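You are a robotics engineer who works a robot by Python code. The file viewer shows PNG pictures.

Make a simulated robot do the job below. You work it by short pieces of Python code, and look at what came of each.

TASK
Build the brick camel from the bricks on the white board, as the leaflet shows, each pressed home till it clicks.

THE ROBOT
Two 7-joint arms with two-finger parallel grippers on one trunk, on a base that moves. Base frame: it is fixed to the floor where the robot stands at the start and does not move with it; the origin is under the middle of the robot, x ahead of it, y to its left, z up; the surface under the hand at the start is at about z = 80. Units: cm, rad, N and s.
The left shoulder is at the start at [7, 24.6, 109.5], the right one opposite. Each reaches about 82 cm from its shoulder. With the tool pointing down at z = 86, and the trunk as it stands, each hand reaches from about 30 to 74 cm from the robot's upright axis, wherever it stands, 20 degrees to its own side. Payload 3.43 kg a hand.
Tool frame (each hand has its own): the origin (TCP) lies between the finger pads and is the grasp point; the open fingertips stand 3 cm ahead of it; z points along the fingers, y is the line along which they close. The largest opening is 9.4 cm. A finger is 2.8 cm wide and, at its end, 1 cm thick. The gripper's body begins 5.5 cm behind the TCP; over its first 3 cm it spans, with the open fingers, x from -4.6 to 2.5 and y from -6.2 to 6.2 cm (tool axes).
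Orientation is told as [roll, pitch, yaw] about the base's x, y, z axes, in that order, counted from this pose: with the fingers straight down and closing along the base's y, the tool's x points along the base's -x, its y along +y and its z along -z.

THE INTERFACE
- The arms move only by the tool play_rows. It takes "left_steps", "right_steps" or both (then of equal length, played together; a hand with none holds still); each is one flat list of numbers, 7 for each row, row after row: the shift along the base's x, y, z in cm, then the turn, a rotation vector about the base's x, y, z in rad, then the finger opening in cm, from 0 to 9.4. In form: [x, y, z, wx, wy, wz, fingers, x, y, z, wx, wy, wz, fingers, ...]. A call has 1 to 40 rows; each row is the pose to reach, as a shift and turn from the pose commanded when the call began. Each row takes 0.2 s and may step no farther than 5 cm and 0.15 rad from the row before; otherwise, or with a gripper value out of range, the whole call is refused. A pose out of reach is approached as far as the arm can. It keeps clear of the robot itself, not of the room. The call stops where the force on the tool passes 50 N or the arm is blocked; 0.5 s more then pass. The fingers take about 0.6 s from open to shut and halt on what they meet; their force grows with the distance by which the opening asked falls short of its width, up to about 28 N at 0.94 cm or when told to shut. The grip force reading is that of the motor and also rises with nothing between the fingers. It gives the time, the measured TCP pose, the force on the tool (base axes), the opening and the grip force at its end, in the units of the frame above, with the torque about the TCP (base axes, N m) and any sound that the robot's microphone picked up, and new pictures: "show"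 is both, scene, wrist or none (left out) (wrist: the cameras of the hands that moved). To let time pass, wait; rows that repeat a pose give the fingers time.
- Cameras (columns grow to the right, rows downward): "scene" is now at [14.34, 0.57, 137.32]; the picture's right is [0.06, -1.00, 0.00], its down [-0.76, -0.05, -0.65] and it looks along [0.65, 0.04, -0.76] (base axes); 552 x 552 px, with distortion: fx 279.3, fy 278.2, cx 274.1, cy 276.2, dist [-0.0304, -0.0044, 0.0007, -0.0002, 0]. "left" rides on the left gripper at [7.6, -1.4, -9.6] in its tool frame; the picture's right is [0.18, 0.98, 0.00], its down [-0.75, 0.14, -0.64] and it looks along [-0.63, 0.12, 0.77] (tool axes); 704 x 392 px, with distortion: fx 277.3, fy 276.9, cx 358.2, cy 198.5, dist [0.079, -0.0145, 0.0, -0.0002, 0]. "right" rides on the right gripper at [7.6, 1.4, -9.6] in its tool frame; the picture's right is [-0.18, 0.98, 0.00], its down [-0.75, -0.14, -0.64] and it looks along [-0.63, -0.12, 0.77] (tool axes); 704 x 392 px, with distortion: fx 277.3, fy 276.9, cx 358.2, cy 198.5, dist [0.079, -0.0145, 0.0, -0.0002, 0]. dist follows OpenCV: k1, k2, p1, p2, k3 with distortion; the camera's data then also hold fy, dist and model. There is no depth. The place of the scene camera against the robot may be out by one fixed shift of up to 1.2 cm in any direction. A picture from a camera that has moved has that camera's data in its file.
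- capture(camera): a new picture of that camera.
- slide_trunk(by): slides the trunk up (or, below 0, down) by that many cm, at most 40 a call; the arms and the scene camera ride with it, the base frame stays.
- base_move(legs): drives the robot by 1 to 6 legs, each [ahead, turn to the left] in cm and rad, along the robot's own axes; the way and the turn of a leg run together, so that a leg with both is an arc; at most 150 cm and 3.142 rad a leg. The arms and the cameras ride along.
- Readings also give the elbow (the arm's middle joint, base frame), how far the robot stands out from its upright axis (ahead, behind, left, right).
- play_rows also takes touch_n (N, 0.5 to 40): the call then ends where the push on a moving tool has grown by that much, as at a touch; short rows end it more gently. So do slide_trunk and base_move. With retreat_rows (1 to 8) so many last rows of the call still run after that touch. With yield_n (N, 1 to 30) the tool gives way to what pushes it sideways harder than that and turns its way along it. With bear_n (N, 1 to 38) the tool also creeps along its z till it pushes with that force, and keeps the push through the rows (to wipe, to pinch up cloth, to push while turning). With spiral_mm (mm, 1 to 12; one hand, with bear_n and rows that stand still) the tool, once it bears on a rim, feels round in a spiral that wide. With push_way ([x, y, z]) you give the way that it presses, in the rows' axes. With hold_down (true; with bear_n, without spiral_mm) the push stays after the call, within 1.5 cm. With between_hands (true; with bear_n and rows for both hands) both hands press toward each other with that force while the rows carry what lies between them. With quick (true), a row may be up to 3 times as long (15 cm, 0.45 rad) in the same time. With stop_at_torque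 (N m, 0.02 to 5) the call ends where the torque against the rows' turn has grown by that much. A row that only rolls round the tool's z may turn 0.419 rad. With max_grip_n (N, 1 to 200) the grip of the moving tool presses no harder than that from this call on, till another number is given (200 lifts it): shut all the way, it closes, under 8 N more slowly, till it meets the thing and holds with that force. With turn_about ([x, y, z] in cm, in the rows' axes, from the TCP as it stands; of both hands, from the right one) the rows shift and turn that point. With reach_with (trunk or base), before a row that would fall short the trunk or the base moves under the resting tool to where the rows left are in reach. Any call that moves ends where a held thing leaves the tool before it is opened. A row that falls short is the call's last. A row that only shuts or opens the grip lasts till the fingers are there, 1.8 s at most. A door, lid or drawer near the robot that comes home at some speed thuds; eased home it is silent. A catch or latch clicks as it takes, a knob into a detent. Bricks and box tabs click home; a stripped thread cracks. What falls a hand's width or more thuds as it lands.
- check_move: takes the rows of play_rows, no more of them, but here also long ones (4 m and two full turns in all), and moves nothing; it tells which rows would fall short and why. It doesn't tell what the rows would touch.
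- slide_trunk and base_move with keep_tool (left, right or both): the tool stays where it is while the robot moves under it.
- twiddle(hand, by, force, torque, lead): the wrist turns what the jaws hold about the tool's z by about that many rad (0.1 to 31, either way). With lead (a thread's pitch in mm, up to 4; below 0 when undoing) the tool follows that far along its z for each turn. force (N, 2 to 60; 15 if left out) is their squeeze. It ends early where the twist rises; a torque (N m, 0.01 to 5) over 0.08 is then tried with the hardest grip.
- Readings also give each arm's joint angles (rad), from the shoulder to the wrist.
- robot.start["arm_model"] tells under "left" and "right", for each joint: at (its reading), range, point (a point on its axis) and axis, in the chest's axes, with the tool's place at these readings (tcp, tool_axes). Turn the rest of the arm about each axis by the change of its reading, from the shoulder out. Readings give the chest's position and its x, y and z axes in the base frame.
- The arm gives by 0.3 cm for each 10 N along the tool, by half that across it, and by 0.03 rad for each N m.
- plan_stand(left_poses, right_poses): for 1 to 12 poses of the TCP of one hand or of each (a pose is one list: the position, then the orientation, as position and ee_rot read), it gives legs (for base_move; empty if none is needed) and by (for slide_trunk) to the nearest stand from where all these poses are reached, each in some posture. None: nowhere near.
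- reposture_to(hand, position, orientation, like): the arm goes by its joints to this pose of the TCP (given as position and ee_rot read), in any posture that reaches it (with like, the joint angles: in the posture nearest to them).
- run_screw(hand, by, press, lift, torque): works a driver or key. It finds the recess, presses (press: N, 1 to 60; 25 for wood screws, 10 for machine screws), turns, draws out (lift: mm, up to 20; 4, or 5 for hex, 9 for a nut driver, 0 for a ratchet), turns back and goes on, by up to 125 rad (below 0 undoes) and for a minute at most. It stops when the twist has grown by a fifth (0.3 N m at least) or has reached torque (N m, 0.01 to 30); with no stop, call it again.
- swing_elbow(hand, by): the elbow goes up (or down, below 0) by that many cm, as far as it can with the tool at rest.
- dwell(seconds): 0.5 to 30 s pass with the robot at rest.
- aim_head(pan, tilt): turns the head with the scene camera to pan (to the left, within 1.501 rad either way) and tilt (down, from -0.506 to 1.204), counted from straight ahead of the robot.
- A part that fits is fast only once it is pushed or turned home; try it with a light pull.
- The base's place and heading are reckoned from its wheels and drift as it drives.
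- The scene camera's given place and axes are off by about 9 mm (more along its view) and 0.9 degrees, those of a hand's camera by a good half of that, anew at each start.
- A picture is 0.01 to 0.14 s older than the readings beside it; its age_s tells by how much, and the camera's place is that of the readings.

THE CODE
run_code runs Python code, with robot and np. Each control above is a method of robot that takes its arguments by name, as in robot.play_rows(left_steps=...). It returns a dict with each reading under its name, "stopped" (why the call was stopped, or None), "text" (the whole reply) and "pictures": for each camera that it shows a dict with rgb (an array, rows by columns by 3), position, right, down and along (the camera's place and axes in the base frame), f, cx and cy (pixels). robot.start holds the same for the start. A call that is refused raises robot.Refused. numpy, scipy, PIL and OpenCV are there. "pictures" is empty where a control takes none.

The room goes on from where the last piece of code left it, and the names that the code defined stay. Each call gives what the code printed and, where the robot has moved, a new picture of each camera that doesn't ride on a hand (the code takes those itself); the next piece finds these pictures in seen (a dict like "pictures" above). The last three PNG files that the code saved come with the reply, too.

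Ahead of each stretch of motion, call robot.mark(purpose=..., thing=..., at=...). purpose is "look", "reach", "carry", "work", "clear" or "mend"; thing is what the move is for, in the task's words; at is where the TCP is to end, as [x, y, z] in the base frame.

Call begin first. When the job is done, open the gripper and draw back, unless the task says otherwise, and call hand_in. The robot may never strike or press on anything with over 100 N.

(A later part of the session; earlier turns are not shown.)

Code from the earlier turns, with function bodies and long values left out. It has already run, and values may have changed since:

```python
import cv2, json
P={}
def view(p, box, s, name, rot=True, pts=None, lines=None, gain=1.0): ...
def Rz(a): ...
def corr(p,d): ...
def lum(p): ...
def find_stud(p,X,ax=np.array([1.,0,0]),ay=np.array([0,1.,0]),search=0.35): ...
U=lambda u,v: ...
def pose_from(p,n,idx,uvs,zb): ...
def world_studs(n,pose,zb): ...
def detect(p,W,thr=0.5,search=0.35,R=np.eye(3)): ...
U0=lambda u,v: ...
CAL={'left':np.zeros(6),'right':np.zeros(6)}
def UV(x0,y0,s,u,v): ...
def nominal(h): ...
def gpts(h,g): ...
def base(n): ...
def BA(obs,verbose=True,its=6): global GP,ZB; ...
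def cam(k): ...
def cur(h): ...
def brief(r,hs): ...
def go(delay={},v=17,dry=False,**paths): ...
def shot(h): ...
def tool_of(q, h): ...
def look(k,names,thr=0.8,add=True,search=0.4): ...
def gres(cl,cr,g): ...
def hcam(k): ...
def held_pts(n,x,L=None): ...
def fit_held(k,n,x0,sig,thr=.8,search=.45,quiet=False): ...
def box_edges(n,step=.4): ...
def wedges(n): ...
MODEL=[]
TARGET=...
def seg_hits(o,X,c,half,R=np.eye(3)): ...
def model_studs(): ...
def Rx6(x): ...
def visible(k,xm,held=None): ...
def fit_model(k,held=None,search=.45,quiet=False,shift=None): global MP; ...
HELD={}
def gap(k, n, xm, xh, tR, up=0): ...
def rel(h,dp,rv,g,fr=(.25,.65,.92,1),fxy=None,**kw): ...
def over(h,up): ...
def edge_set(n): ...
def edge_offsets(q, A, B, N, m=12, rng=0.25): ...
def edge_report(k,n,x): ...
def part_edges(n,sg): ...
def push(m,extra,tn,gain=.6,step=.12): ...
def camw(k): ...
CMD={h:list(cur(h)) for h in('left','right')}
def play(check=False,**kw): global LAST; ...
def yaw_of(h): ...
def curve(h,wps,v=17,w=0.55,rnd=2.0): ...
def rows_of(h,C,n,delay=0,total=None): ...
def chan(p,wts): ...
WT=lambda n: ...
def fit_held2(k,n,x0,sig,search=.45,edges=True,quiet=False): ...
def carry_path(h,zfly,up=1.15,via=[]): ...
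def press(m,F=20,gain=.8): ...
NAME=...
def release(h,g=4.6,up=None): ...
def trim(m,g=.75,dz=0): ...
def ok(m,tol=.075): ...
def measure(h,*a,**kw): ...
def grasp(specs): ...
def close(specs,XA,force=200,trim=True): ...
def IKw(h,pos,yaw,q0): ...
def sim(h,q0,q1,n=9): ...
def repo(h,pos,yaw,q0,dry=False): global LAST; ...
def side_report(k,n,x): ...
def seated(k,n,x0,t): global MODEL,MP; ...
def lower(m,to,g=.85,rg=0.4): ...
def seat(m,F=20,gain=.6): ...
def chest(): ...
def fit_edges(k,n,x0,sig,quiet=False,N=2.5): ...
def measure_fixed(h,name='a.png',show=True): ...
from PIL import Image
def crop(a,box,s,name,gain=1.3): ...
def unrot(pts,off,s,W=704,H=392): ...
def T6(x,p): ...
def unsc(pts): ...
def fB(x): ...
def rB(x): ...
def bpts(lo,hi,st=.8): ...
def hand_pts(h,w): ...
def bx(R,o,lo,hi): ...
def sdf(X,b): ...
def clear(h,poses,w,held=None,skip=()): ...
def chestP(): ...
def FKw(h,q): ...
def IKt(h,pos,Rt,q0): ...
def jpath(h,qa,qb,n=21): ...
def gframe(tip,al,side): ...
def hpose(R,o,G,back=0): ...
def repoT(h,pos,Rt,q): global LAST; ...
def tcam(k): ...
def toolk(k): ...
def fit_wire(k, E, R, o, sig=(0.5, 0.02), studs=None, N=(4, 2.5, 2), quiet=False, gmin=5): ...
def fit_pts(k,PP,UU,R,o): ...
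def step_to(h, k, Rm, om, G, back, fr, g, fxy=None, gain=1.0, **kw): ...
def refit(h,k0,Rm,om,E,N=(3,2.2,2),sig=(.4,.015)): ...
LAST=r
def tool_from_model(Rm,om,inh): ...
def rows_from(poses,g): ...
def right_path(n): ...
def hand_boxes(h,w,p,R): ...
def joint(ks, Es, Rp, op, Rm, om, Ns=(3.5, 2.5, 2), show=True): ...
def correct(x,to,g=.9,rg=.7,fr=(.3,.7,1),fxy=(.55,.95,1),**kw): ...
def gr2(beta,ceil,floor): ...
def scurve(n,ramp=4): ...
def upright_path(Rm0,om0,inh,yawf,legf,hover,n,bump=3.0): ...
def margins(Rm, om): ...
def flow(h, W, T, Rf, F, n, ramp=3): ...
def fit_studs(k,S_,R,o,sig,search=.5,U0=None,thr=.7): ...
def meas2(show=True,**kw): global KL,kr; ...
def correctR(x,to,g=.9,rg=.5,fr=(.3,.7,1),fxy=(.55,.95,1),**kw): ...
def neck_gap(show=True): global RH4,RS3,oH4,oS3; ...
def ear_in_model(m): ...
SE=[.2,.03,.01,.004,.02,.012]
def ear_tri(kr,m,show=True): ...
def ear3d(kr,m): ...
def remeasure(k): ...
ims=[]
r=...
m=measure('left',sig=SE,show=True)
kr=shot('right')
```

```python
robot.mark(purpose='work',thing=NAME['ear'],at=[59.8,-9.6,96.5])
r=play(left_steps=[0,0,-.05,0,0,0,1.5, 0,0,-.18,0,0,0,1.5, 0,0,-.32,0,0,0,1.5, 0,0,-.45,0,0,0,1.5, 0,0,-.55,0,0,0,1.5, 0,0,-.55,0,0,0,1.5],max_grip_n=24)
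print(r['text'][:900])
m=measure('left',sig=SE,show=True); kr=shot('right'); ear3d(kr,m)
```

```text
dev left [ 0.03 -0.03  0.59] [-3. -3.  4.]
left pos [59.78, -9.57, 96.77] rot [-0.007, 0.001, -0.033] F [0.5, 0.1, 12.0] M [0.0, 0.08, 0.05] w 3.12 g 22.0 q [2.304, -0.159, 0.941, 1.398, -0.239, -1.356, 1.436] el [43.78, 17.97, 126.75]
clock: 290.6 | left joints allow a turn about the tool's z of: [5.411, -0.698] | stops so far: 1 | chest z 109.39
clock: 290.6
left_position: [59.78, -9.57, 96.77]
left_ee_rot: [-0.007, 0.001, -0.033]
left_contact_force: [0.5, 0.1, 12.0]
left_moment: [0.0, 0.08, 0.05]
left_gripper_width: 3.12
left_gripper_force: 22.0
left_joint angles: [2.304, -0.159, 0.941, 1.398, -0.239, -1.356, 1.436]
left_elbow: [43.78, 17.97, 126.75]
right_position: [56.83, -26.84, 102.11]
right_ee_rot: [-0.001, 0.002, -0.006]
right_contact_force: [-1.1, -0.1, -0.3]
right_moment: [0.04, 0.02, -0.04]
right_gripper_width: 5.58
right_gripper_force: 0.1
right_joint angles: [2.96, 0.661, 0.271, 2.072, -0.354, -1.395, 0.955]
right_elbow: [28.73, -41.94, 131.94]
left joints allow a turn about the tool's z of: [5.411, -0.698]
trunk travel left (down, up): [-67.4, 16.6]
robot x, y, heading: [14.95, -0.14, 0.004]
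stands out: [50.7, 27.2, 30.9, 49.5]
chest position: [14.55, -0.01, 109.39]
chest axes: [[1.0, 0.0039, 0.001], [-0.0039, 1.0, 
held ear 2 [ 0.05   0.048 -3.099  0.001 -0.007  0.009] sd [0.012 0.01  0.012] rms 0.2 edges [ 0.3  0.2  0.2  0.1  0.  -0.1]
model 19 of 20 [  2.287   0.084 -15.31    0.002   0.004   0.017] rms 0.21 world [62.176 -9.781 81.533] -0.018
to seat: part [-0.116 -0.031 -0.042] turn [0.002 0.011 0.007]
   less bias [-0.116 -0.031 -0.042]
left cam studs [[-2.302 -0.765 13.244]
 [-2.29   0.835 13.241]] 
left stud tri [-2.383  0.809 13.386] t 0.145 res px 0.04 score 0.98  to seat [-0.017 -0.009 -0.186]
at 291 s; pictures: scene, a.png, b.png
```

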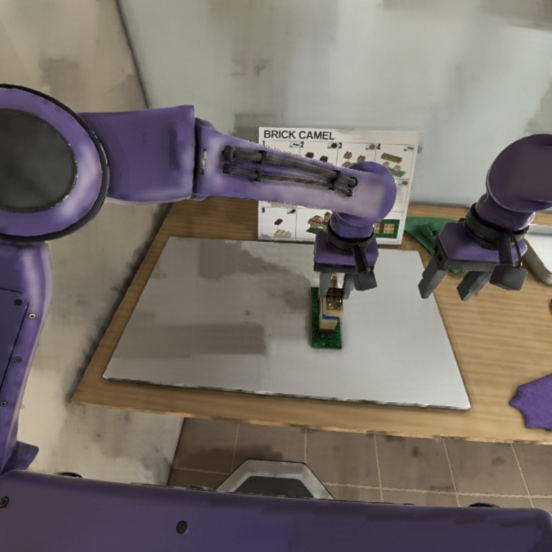

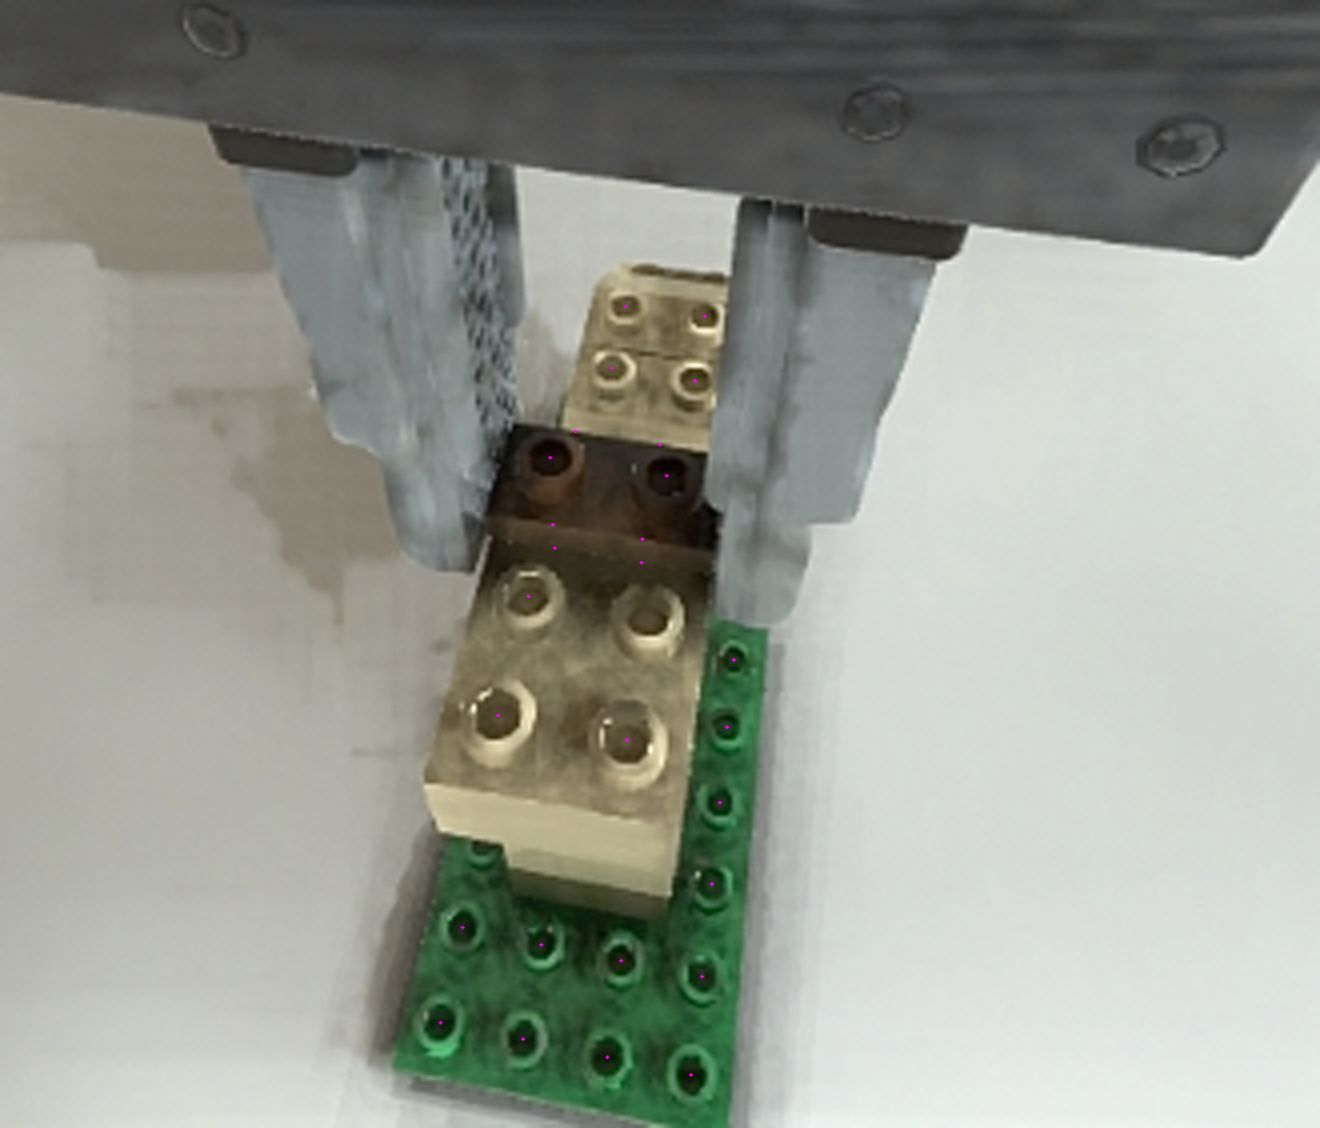

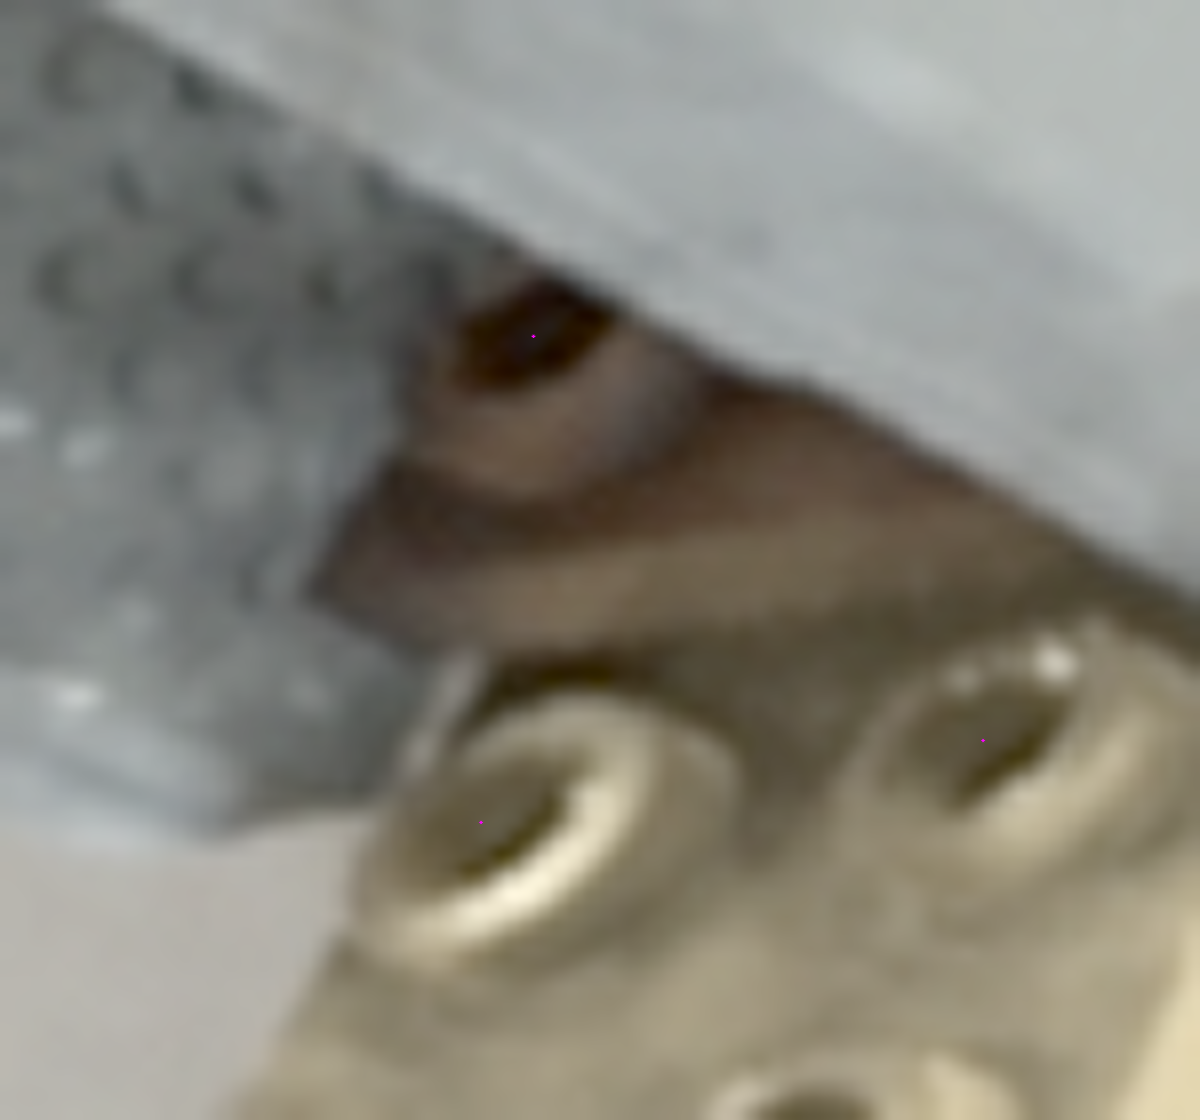

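```python
print(r['text'][850:])
r=play(left_steps=[0,0,-.14,0,0,0,1.5, 0,0,-.28,0,0,0,1.5, 0,0,-.42,0,0,0,1.5, 0,0,-.42,0,0,0,1.5])
print(r['text'][900:])
m=measure('left',sig=SE,show=True); kr=shot('right'); ear3d(kr,m)
```

```text
chest axes: [[1.0, 0.0039, 0.001], [-0.0039, 1.0, -0.0001], [-0.001, 0.0001, 1.0]]
head pan, tilt: [0.063, 0.866]
stops so far: 1
   dev left [0.08 0.02 0.75] [-4. -4.  5.]
left pos [59.83, -9.52, 96.51] rot [-0.007, 0.0, -0.032] F [0.0, 1.4, 18.2] M [0.02, 0.05, 0.12] w 3.14 g 22.5 q [2.302, -0.164, 0.935, 1.398, -0.241, -1.351, 1.436] el [43.52, 17.66, 126.74]
clock: 291.6 | left joints allow a turn about the tool's z of: [5.411, -0.698] | stops so far: 1 | chest z 109.34
0.0005], [-0.0016, 0.0005, 1.0]]
head pan, tilt: [0.063, 0.866]
stops so far: 1
held ear 2 [ 0.05   0.048 -3.099  0.001 -0.006  0.006] sd [0.012 0.01  0.012] rms 0.19 edges [ 0.2  0.1  0.   0.  -0.1]
model 20 of 20 [  2.262   0.086 -15.161   0.002   0.008   0.013] rms 0.16 world [62.089 -9.637 81.412] -0.02
to seat: part [-0.096 -0.015  0.116] turn [0.001 0.013 0.007]
   less bias [-0.096 -0.015  0.116]
left cam studs [[-2.324 -0.781 13.086]
 [-2.312  0.819 13.084]] 
left stud tri [-2.406  0.793 13.229] t 0.145 res px 0.15 score 0.93  to seat [ 0.006  0.007 -0.029]
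at 292 s; pictures: scene, a.png, b.png
```

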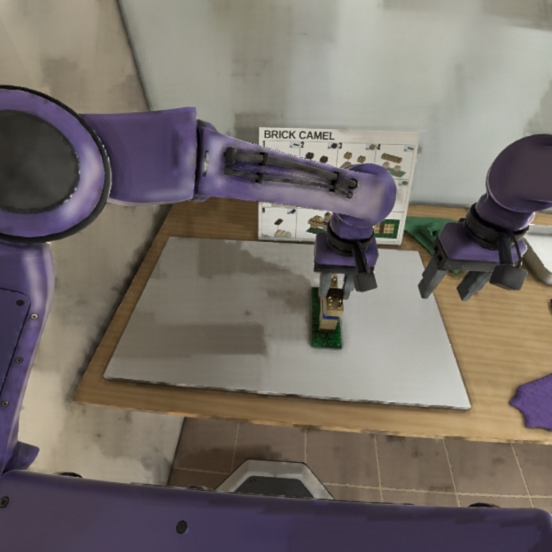

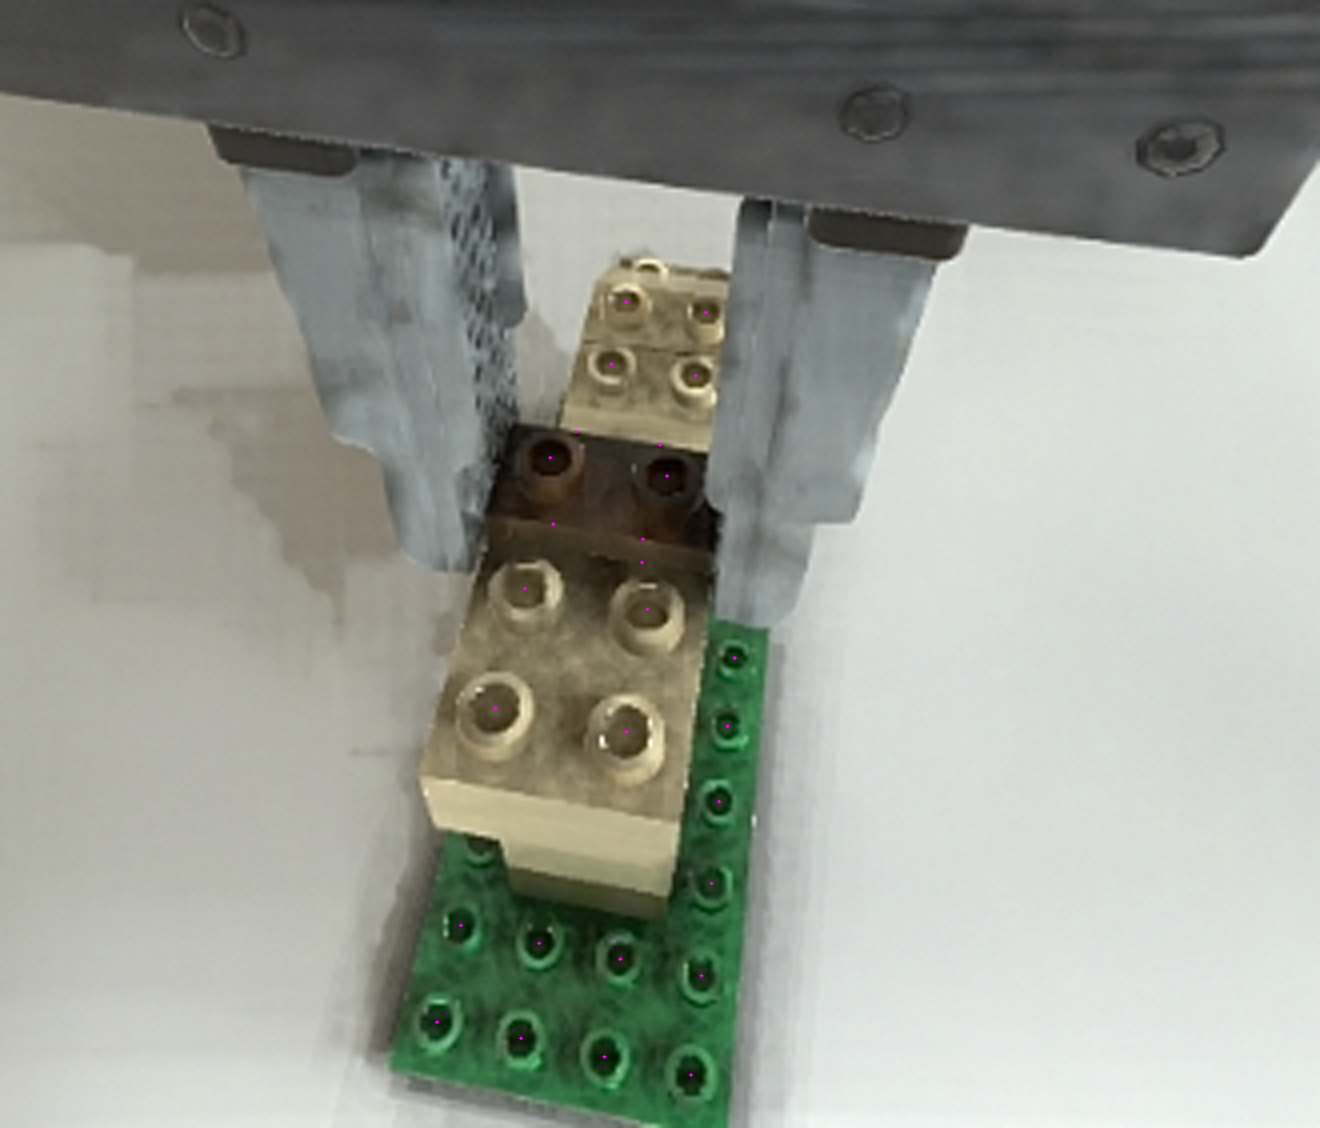

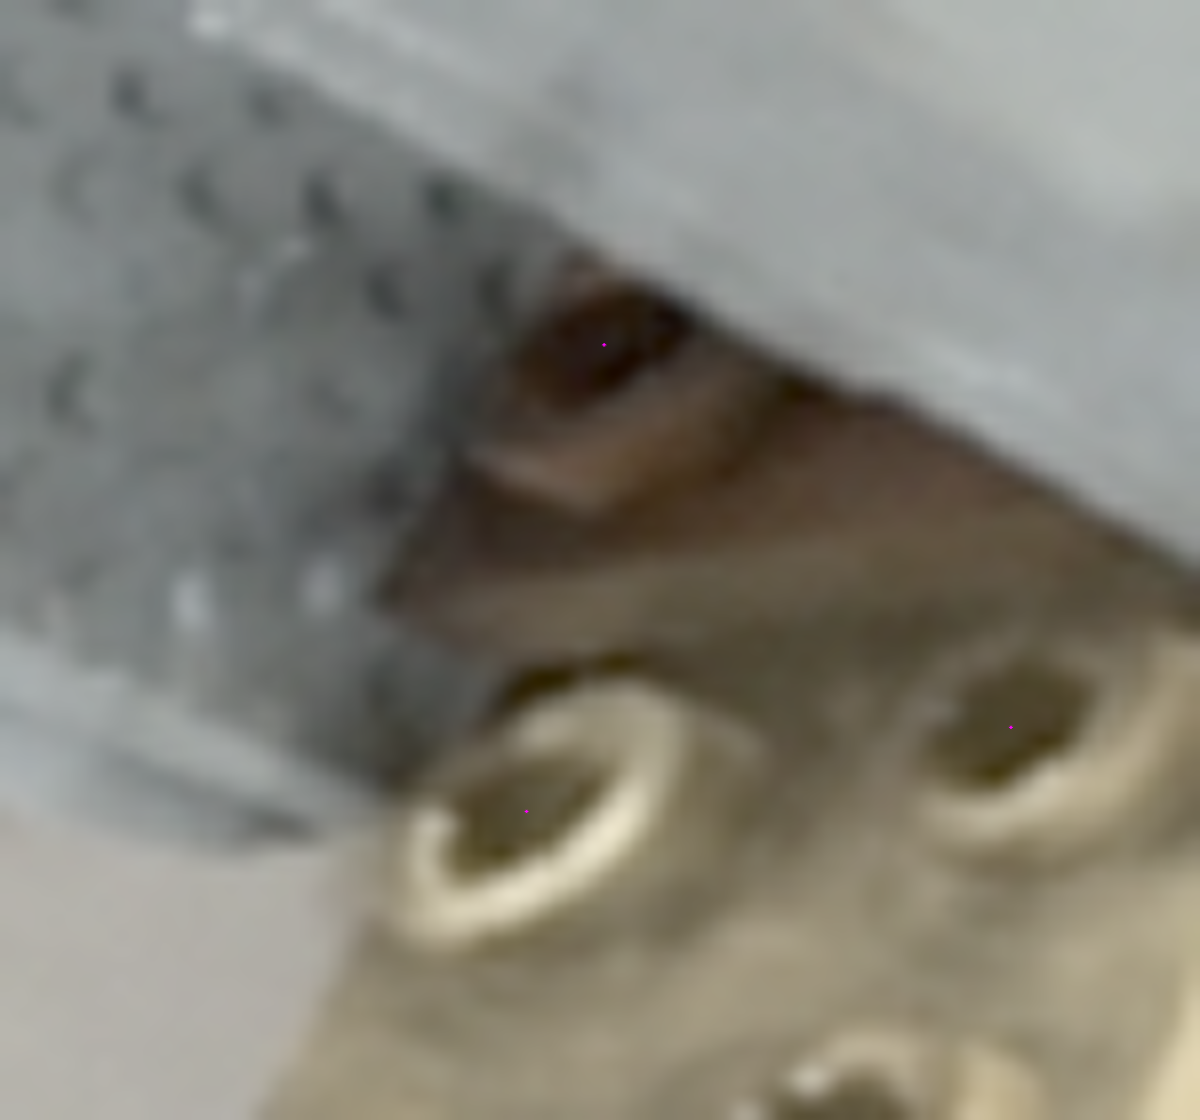

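```python
r=play(left_steps=[0,-.01,-.14,0,0,0,1.5, 0,-.02,-.28,0,0,0,1.5, 0,-.03,-.4,0,0,0,1.5, 0,-.03,-.4,0,0,0,1.5])
m=measure('left',sig=SE,show=True); kr=shot('right'); ear3d(kr,m)
```

```text
dev left [0.08 0.05 1.11] [-2. -4.  5.]
left pos [59.83, -9.52, 96.47] rot [-0.005, 0.0, -0.032] F [-0.8, 0.7, 24.0] M [0.09, 0.11, 0.07] w 3.13 g 22.4 q [2.3, -0.166, 0.935, 1.395, -0.241, -1.353, 1.436] el [43.71, 17.27, 126.56]
clock: 292.4 | left joints allow a turn about the tool's z of: [5.411, -0.698] | heard: click | stops so far: 1 | chest z 109.34
held ear 2 [ 0.055  0.046 -3.099  0.001  0.002  0.007] sd [0.012 0.01  0.013] rms 0.18 edges [ 0.2  1.8  0.1  0.   0.  -0.1]
model 19 of 20 [  2.267   0.06  -15.107   0.      0.007   0.013] rms 0.16 world [62.087 -9.649 81.426] -0.02
to seat: part [-0.103 -0.015  0.169] turn [-0.001  0.006  0.006]
   less bias [-0.103 -0.015  0.169]
left cam studs [[-2.307 -0.783 13.031]
 [-2.297  0.817 13.033]] 
left stud tri [-2.391  0.79  13.178] t 0.145 res px 0.17 score 0.96  to seat [-0.009  0.01   0.022]
at 292 s; pictures: scene, a.png, b.png
```

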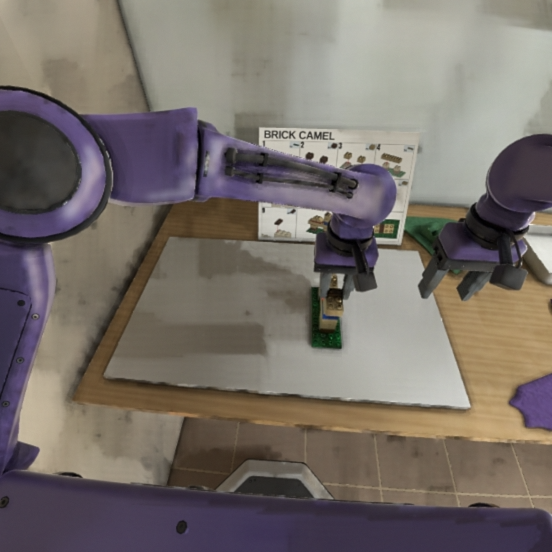

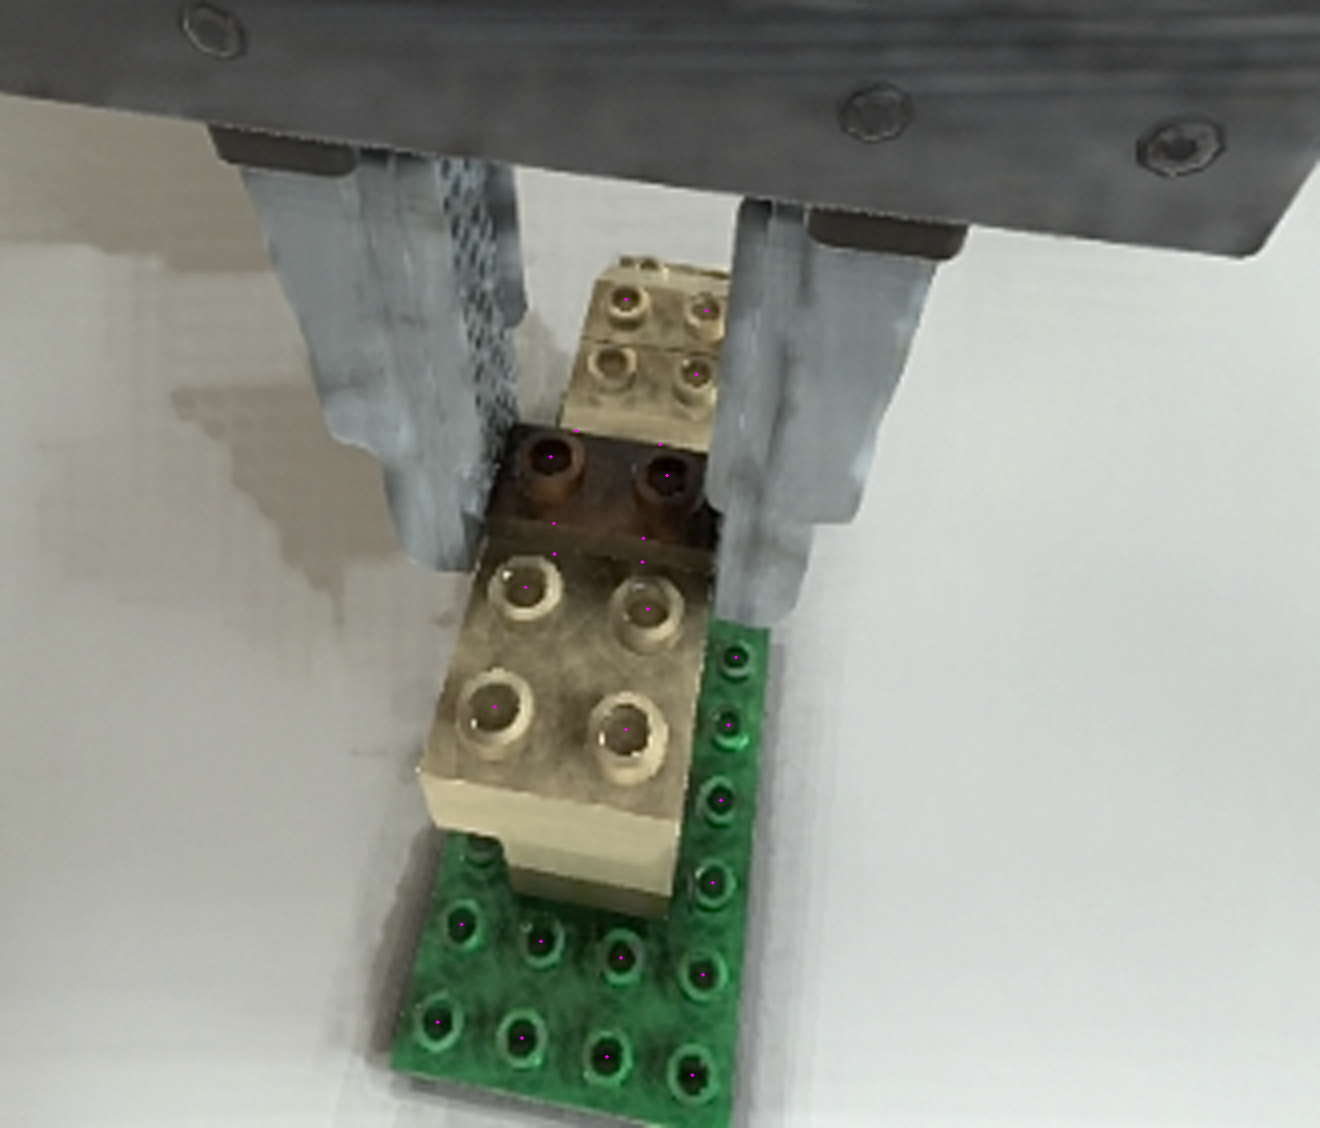

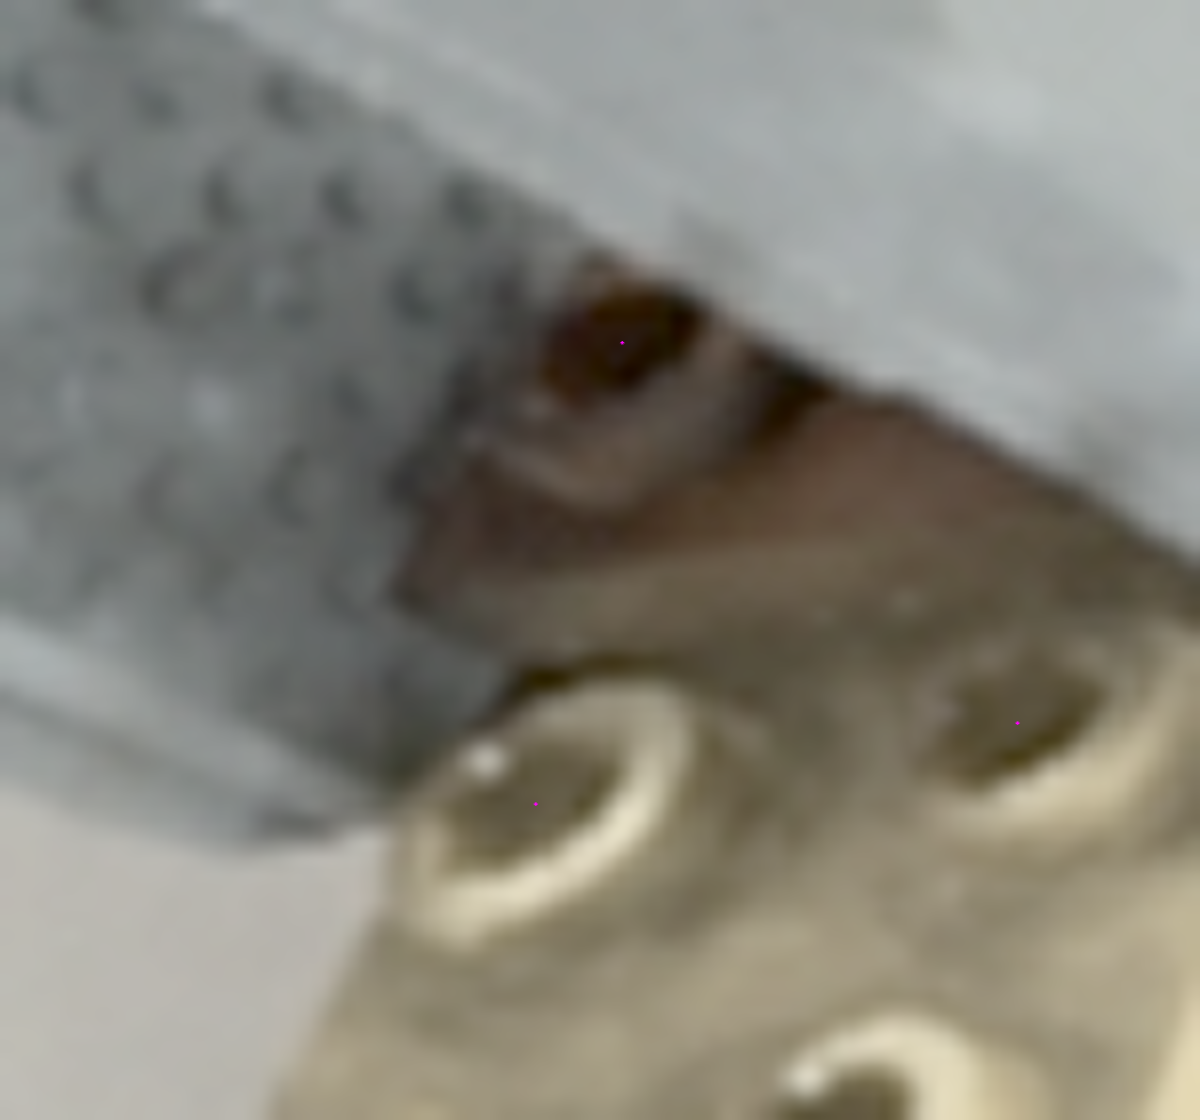

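```python
c0=CMD['left'][0].copy()
W=[(0,0,.6,1.5),(0,0,1.02,1.5),(0,0,1.02,5.4),(0,0,1.6,5.4),(0,0,3,5.4),(0,0,5,5.4),(-.1,.4,7,5.4),(-.5,1.8,8.8,5.4),(-1.1,4,10,5.4),(-1.8,6.5,10.7,5.4),(-2.4,8.7,11,5.4),(-2.8,10.1,11.1,5.4),(-3,10.6,11.1,5.4)]
rows=[float(a) for w in W for a in (w[0],w[1],w[2],0,0,0,w[3])]
robot.mark(purpose='clear',thing=NAME['ear'],at=[float(a) for a in c0+W[-1][:3]])
r=play(check=True,left_steps=rows)
MODEL.append(('ear',)+tuple(TARGET['ear'])); HELD.pop('left',None)
kr=shot('right'); kl=shot('left')
view(P[kr],(0,120,300,392),4,'b.png',gain=1.3); view(P[kl],(0,0,704,392),2,'a.png',gain=1.2);
```

```text
dev left [ 0.03  0.07 -0.05] [1. 1. 4.]
left pos [56.78, 1.1, 106.41] rot [-0.003, 0.005, -0.033] F [-0.1, 0.5, 0.0] M [0.02, 0.0, -0.03] w 5.43 g 0.0 q [2.576, 0.208, 0.951, 1.726, -0.152, -1.511, 1.433] el [38.09, 28.09, 132.94]
clock: 295.7 | left joints allow a turn about the tool's z of: [5.585, -2.094] | stops so far: 1 | chest z 109.5
at 296 s; pictures: scene, b.png, a.png
```

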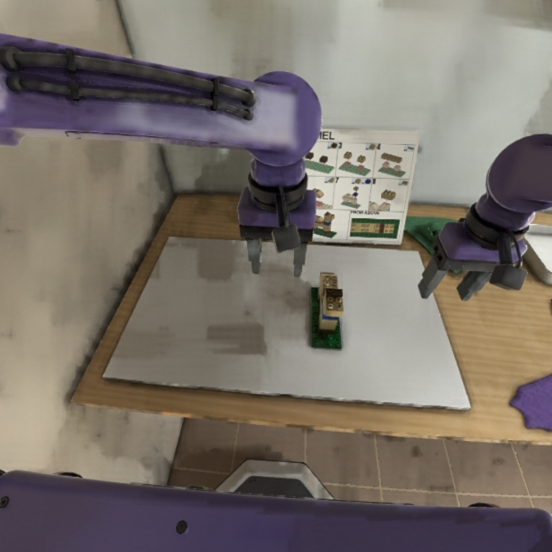

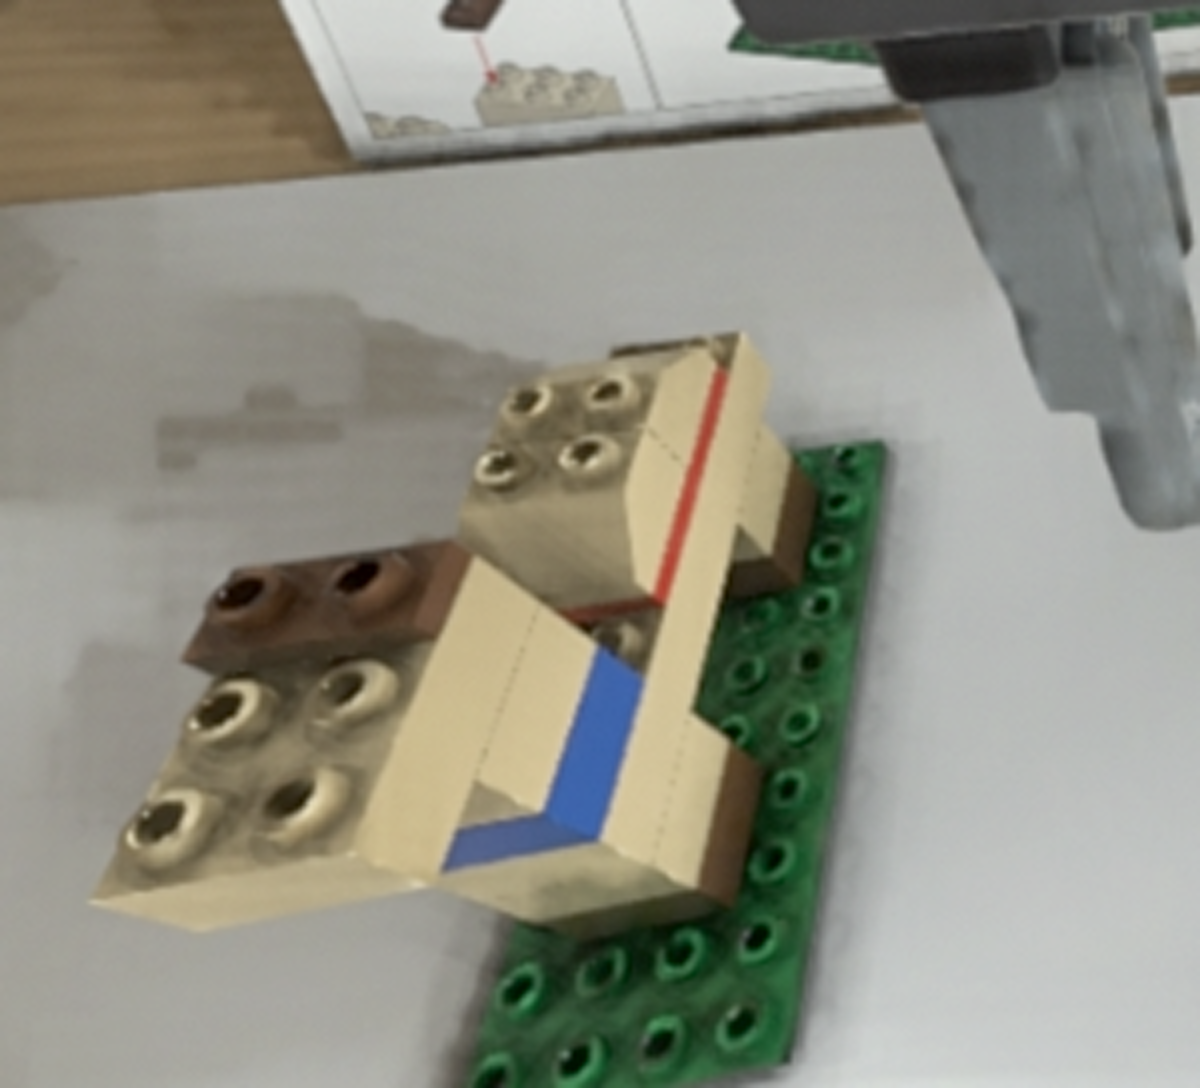

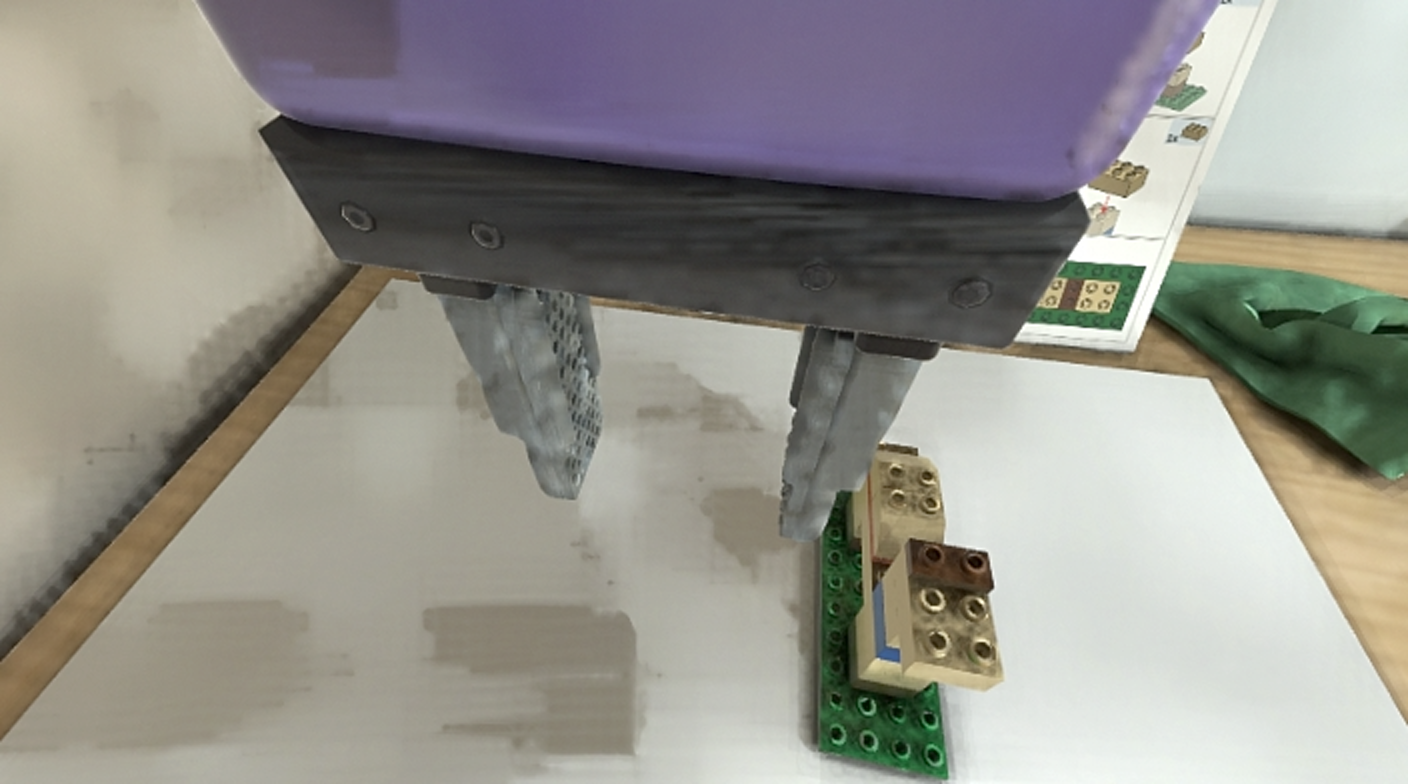

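```python
ks=robot.capture(camera='scene')['pictures']['scene']; s0=robot.start['pictures']['scene']
a=np.hstack([cv2.resize(s0['rgb'],None,fx=1.5,fy=1.5,interpolation=cv2.INTER_CUBIC),cv2.resize(ks['rgb'],None,fx=1.5,fy=1.5,interpolation=cv2.INTER_CUBIC)])
Image.fromarray(a).save('a.png')
b1=view(P[kl],(395,210,515,392),6,None,gain=1.3); b2=view(P[kr],(10,195,230,377),6,None,gain=1.3)
Image.fromarray(np.hstack([b1,b2])).save('b.png')
Image.fromarray(cv2.resize(ks['rgb'][120:255,250:430],None,fx=7,fy=7,interpolation=cv2.INTER_CUBIC)).save('c.png')
x,uv,tR=fit_model(kl); idx,res=P[kl]['_mres']; print(np.c_[model_studs()[idx],res].round(2))
```

```text
model 23 of 23 [  5.705 -10.611 -24.959  -0.002   0.002   0.013] rms 0.16 world [62.    -9.568 81.372] -0.019
[[-7.2  -2.4   1.04  0.01 -0.32]
 [-7.2  -0.8   1.04  0.31  0.08]
 [-7.2   0.8   1.04  0.23 -0.08]
 [-7.2   2.4   1.04 -0.12 -0.19]
 [-5.6  -2.4   1.04  0.09  0.08]
 [-5.6  -0.8   1.04 -0.    0.28]
 [-5.6   0.8   1.04 -0.03  0.24]
 [-5.6   2.4   1.04 -0.11  0.24]
 [-4.    2.4   1.04 -0.24 -0.14]
 [-2.4   2.4   1.04 -0.12 -0.12]
 [-0.8   2.4   1.04  0.09 -0.15]
 [ 0.8   2.4   1.04  0.15  0.14]
 [ 2.4   2.4   1.04 -0.01 -0.14]
 [ 4.    2.4   1.04 -0.23 -0.07]
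 [ 4.   -0.8   9.36 -0.13 -0.02]
 [ 2.4  -0.8   9.36  0.16  0.2 ]
 [ 2.4   0.8   9.36  0.01  0.31]
 [-5.6  -0.8  12.56 -0.12 -0.2 ]
 [-5.6   0.8  12.56 -0.04 -0.03]
 [-4.   -0.8  12.56  0.26  0.19]
 [-4.    0.8  12.56 -0.12 -0.16]
 [-2.4  -0.8  13.2   0.09  0.08]
 [-2.4   0.8  13.2  -0.1  -0.1 ]]
at 296 s; pictures: a.png, c.png
```

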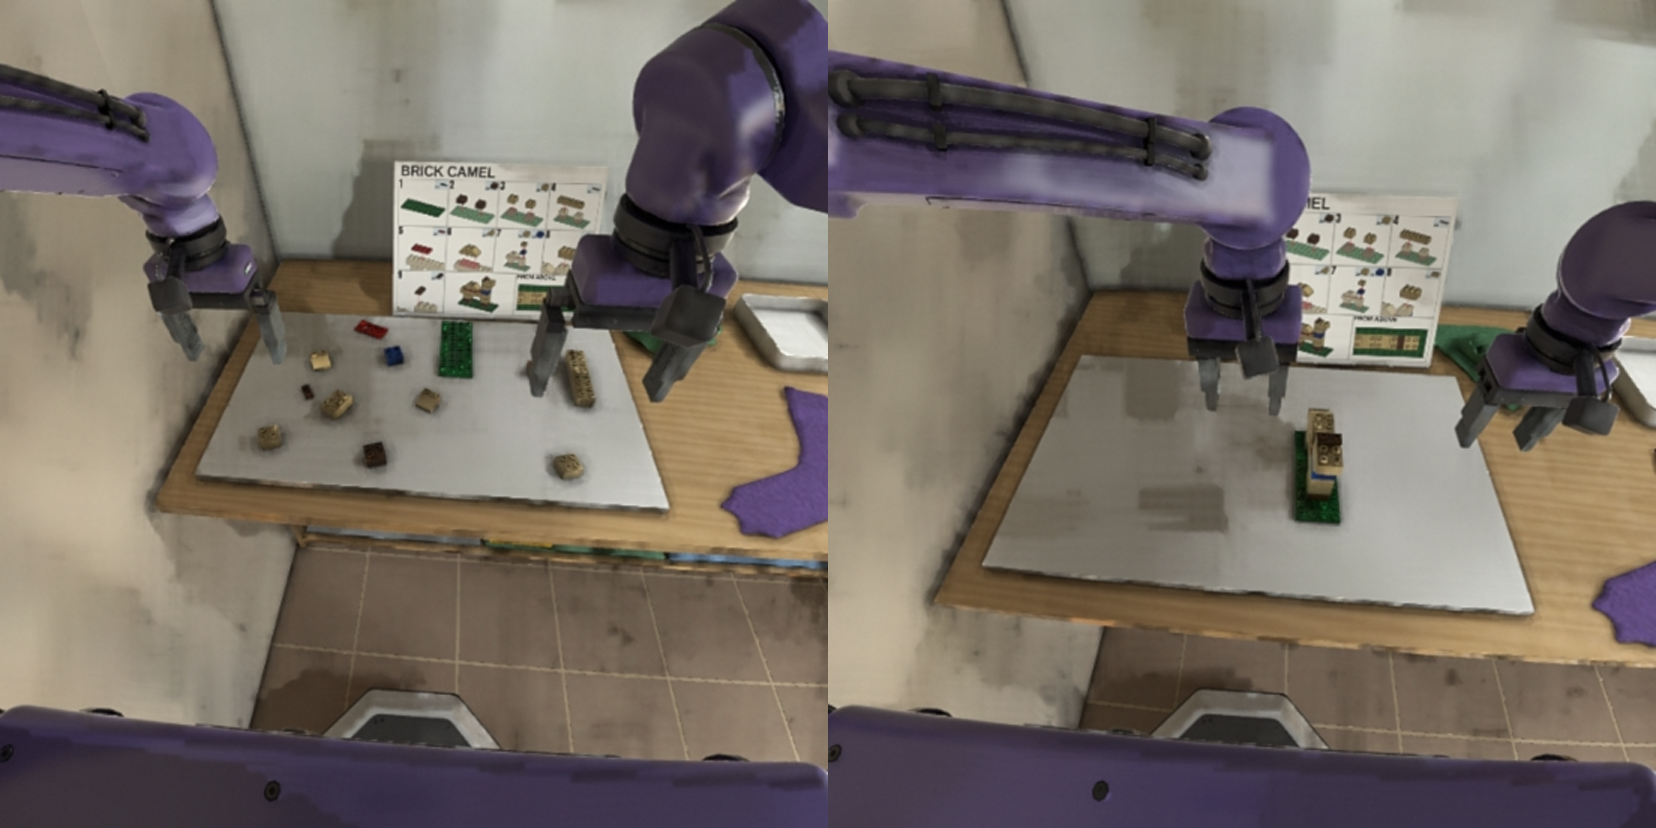

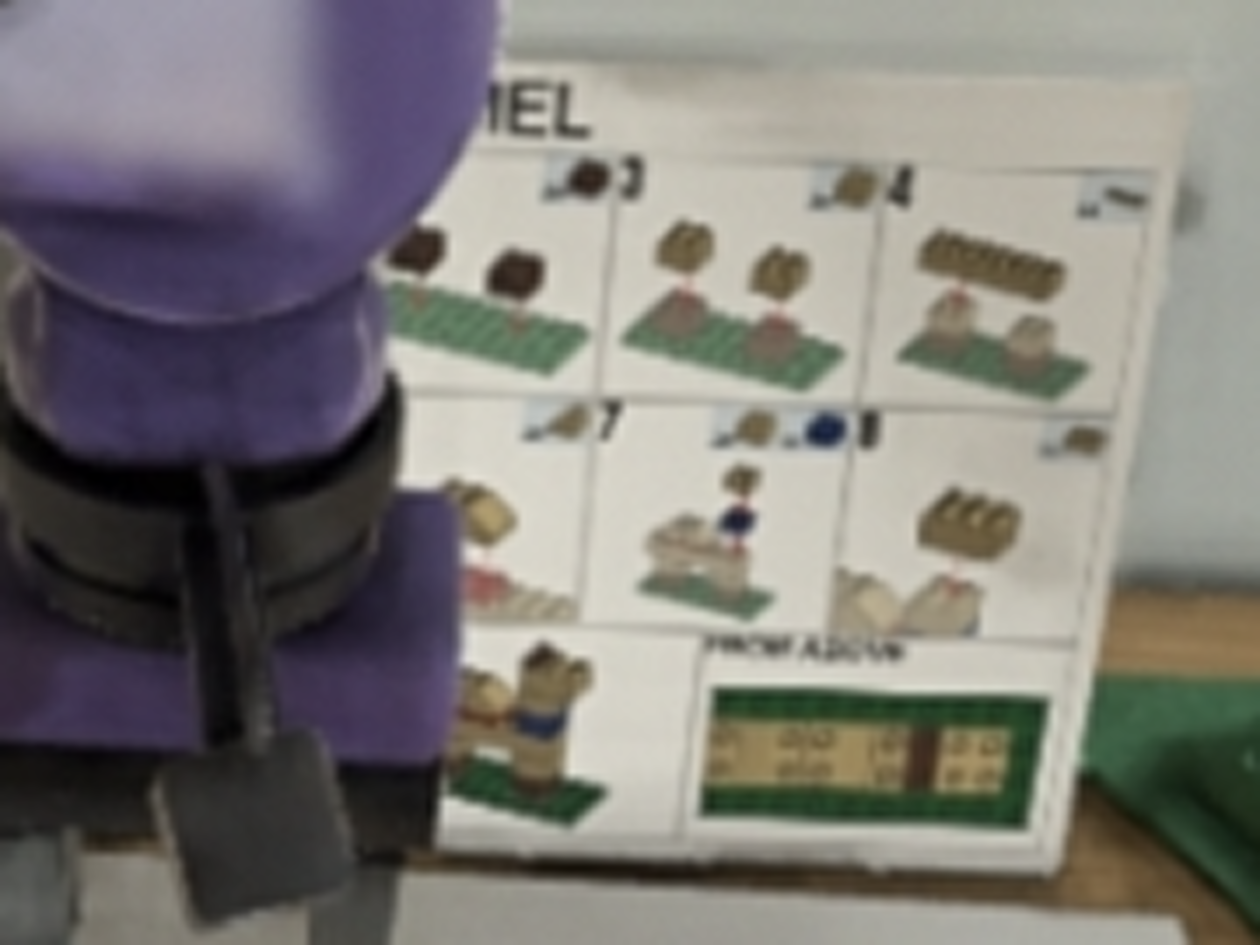

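```python
Image.fromarray(view(P[kl],(395,210,515,392),5,None,gain=1.3)).save('d.png')
Image.fromarray(view(P[kr],(10,195,230,377),5,None,gain=1.3)).save('e.png')
print(robot.dwell.__doc__ if False else '', LAST['left_gripper_width'],LAST['right_gripper_width'],LAST['left_contact_force'],LAST['right_contact_force'])
```

```text
5.43 5.58 [-0.1, 0.5, 0.0] [-0.7, -0.3, 0.3]
at 296 s; pictures: d.png, e.png
```

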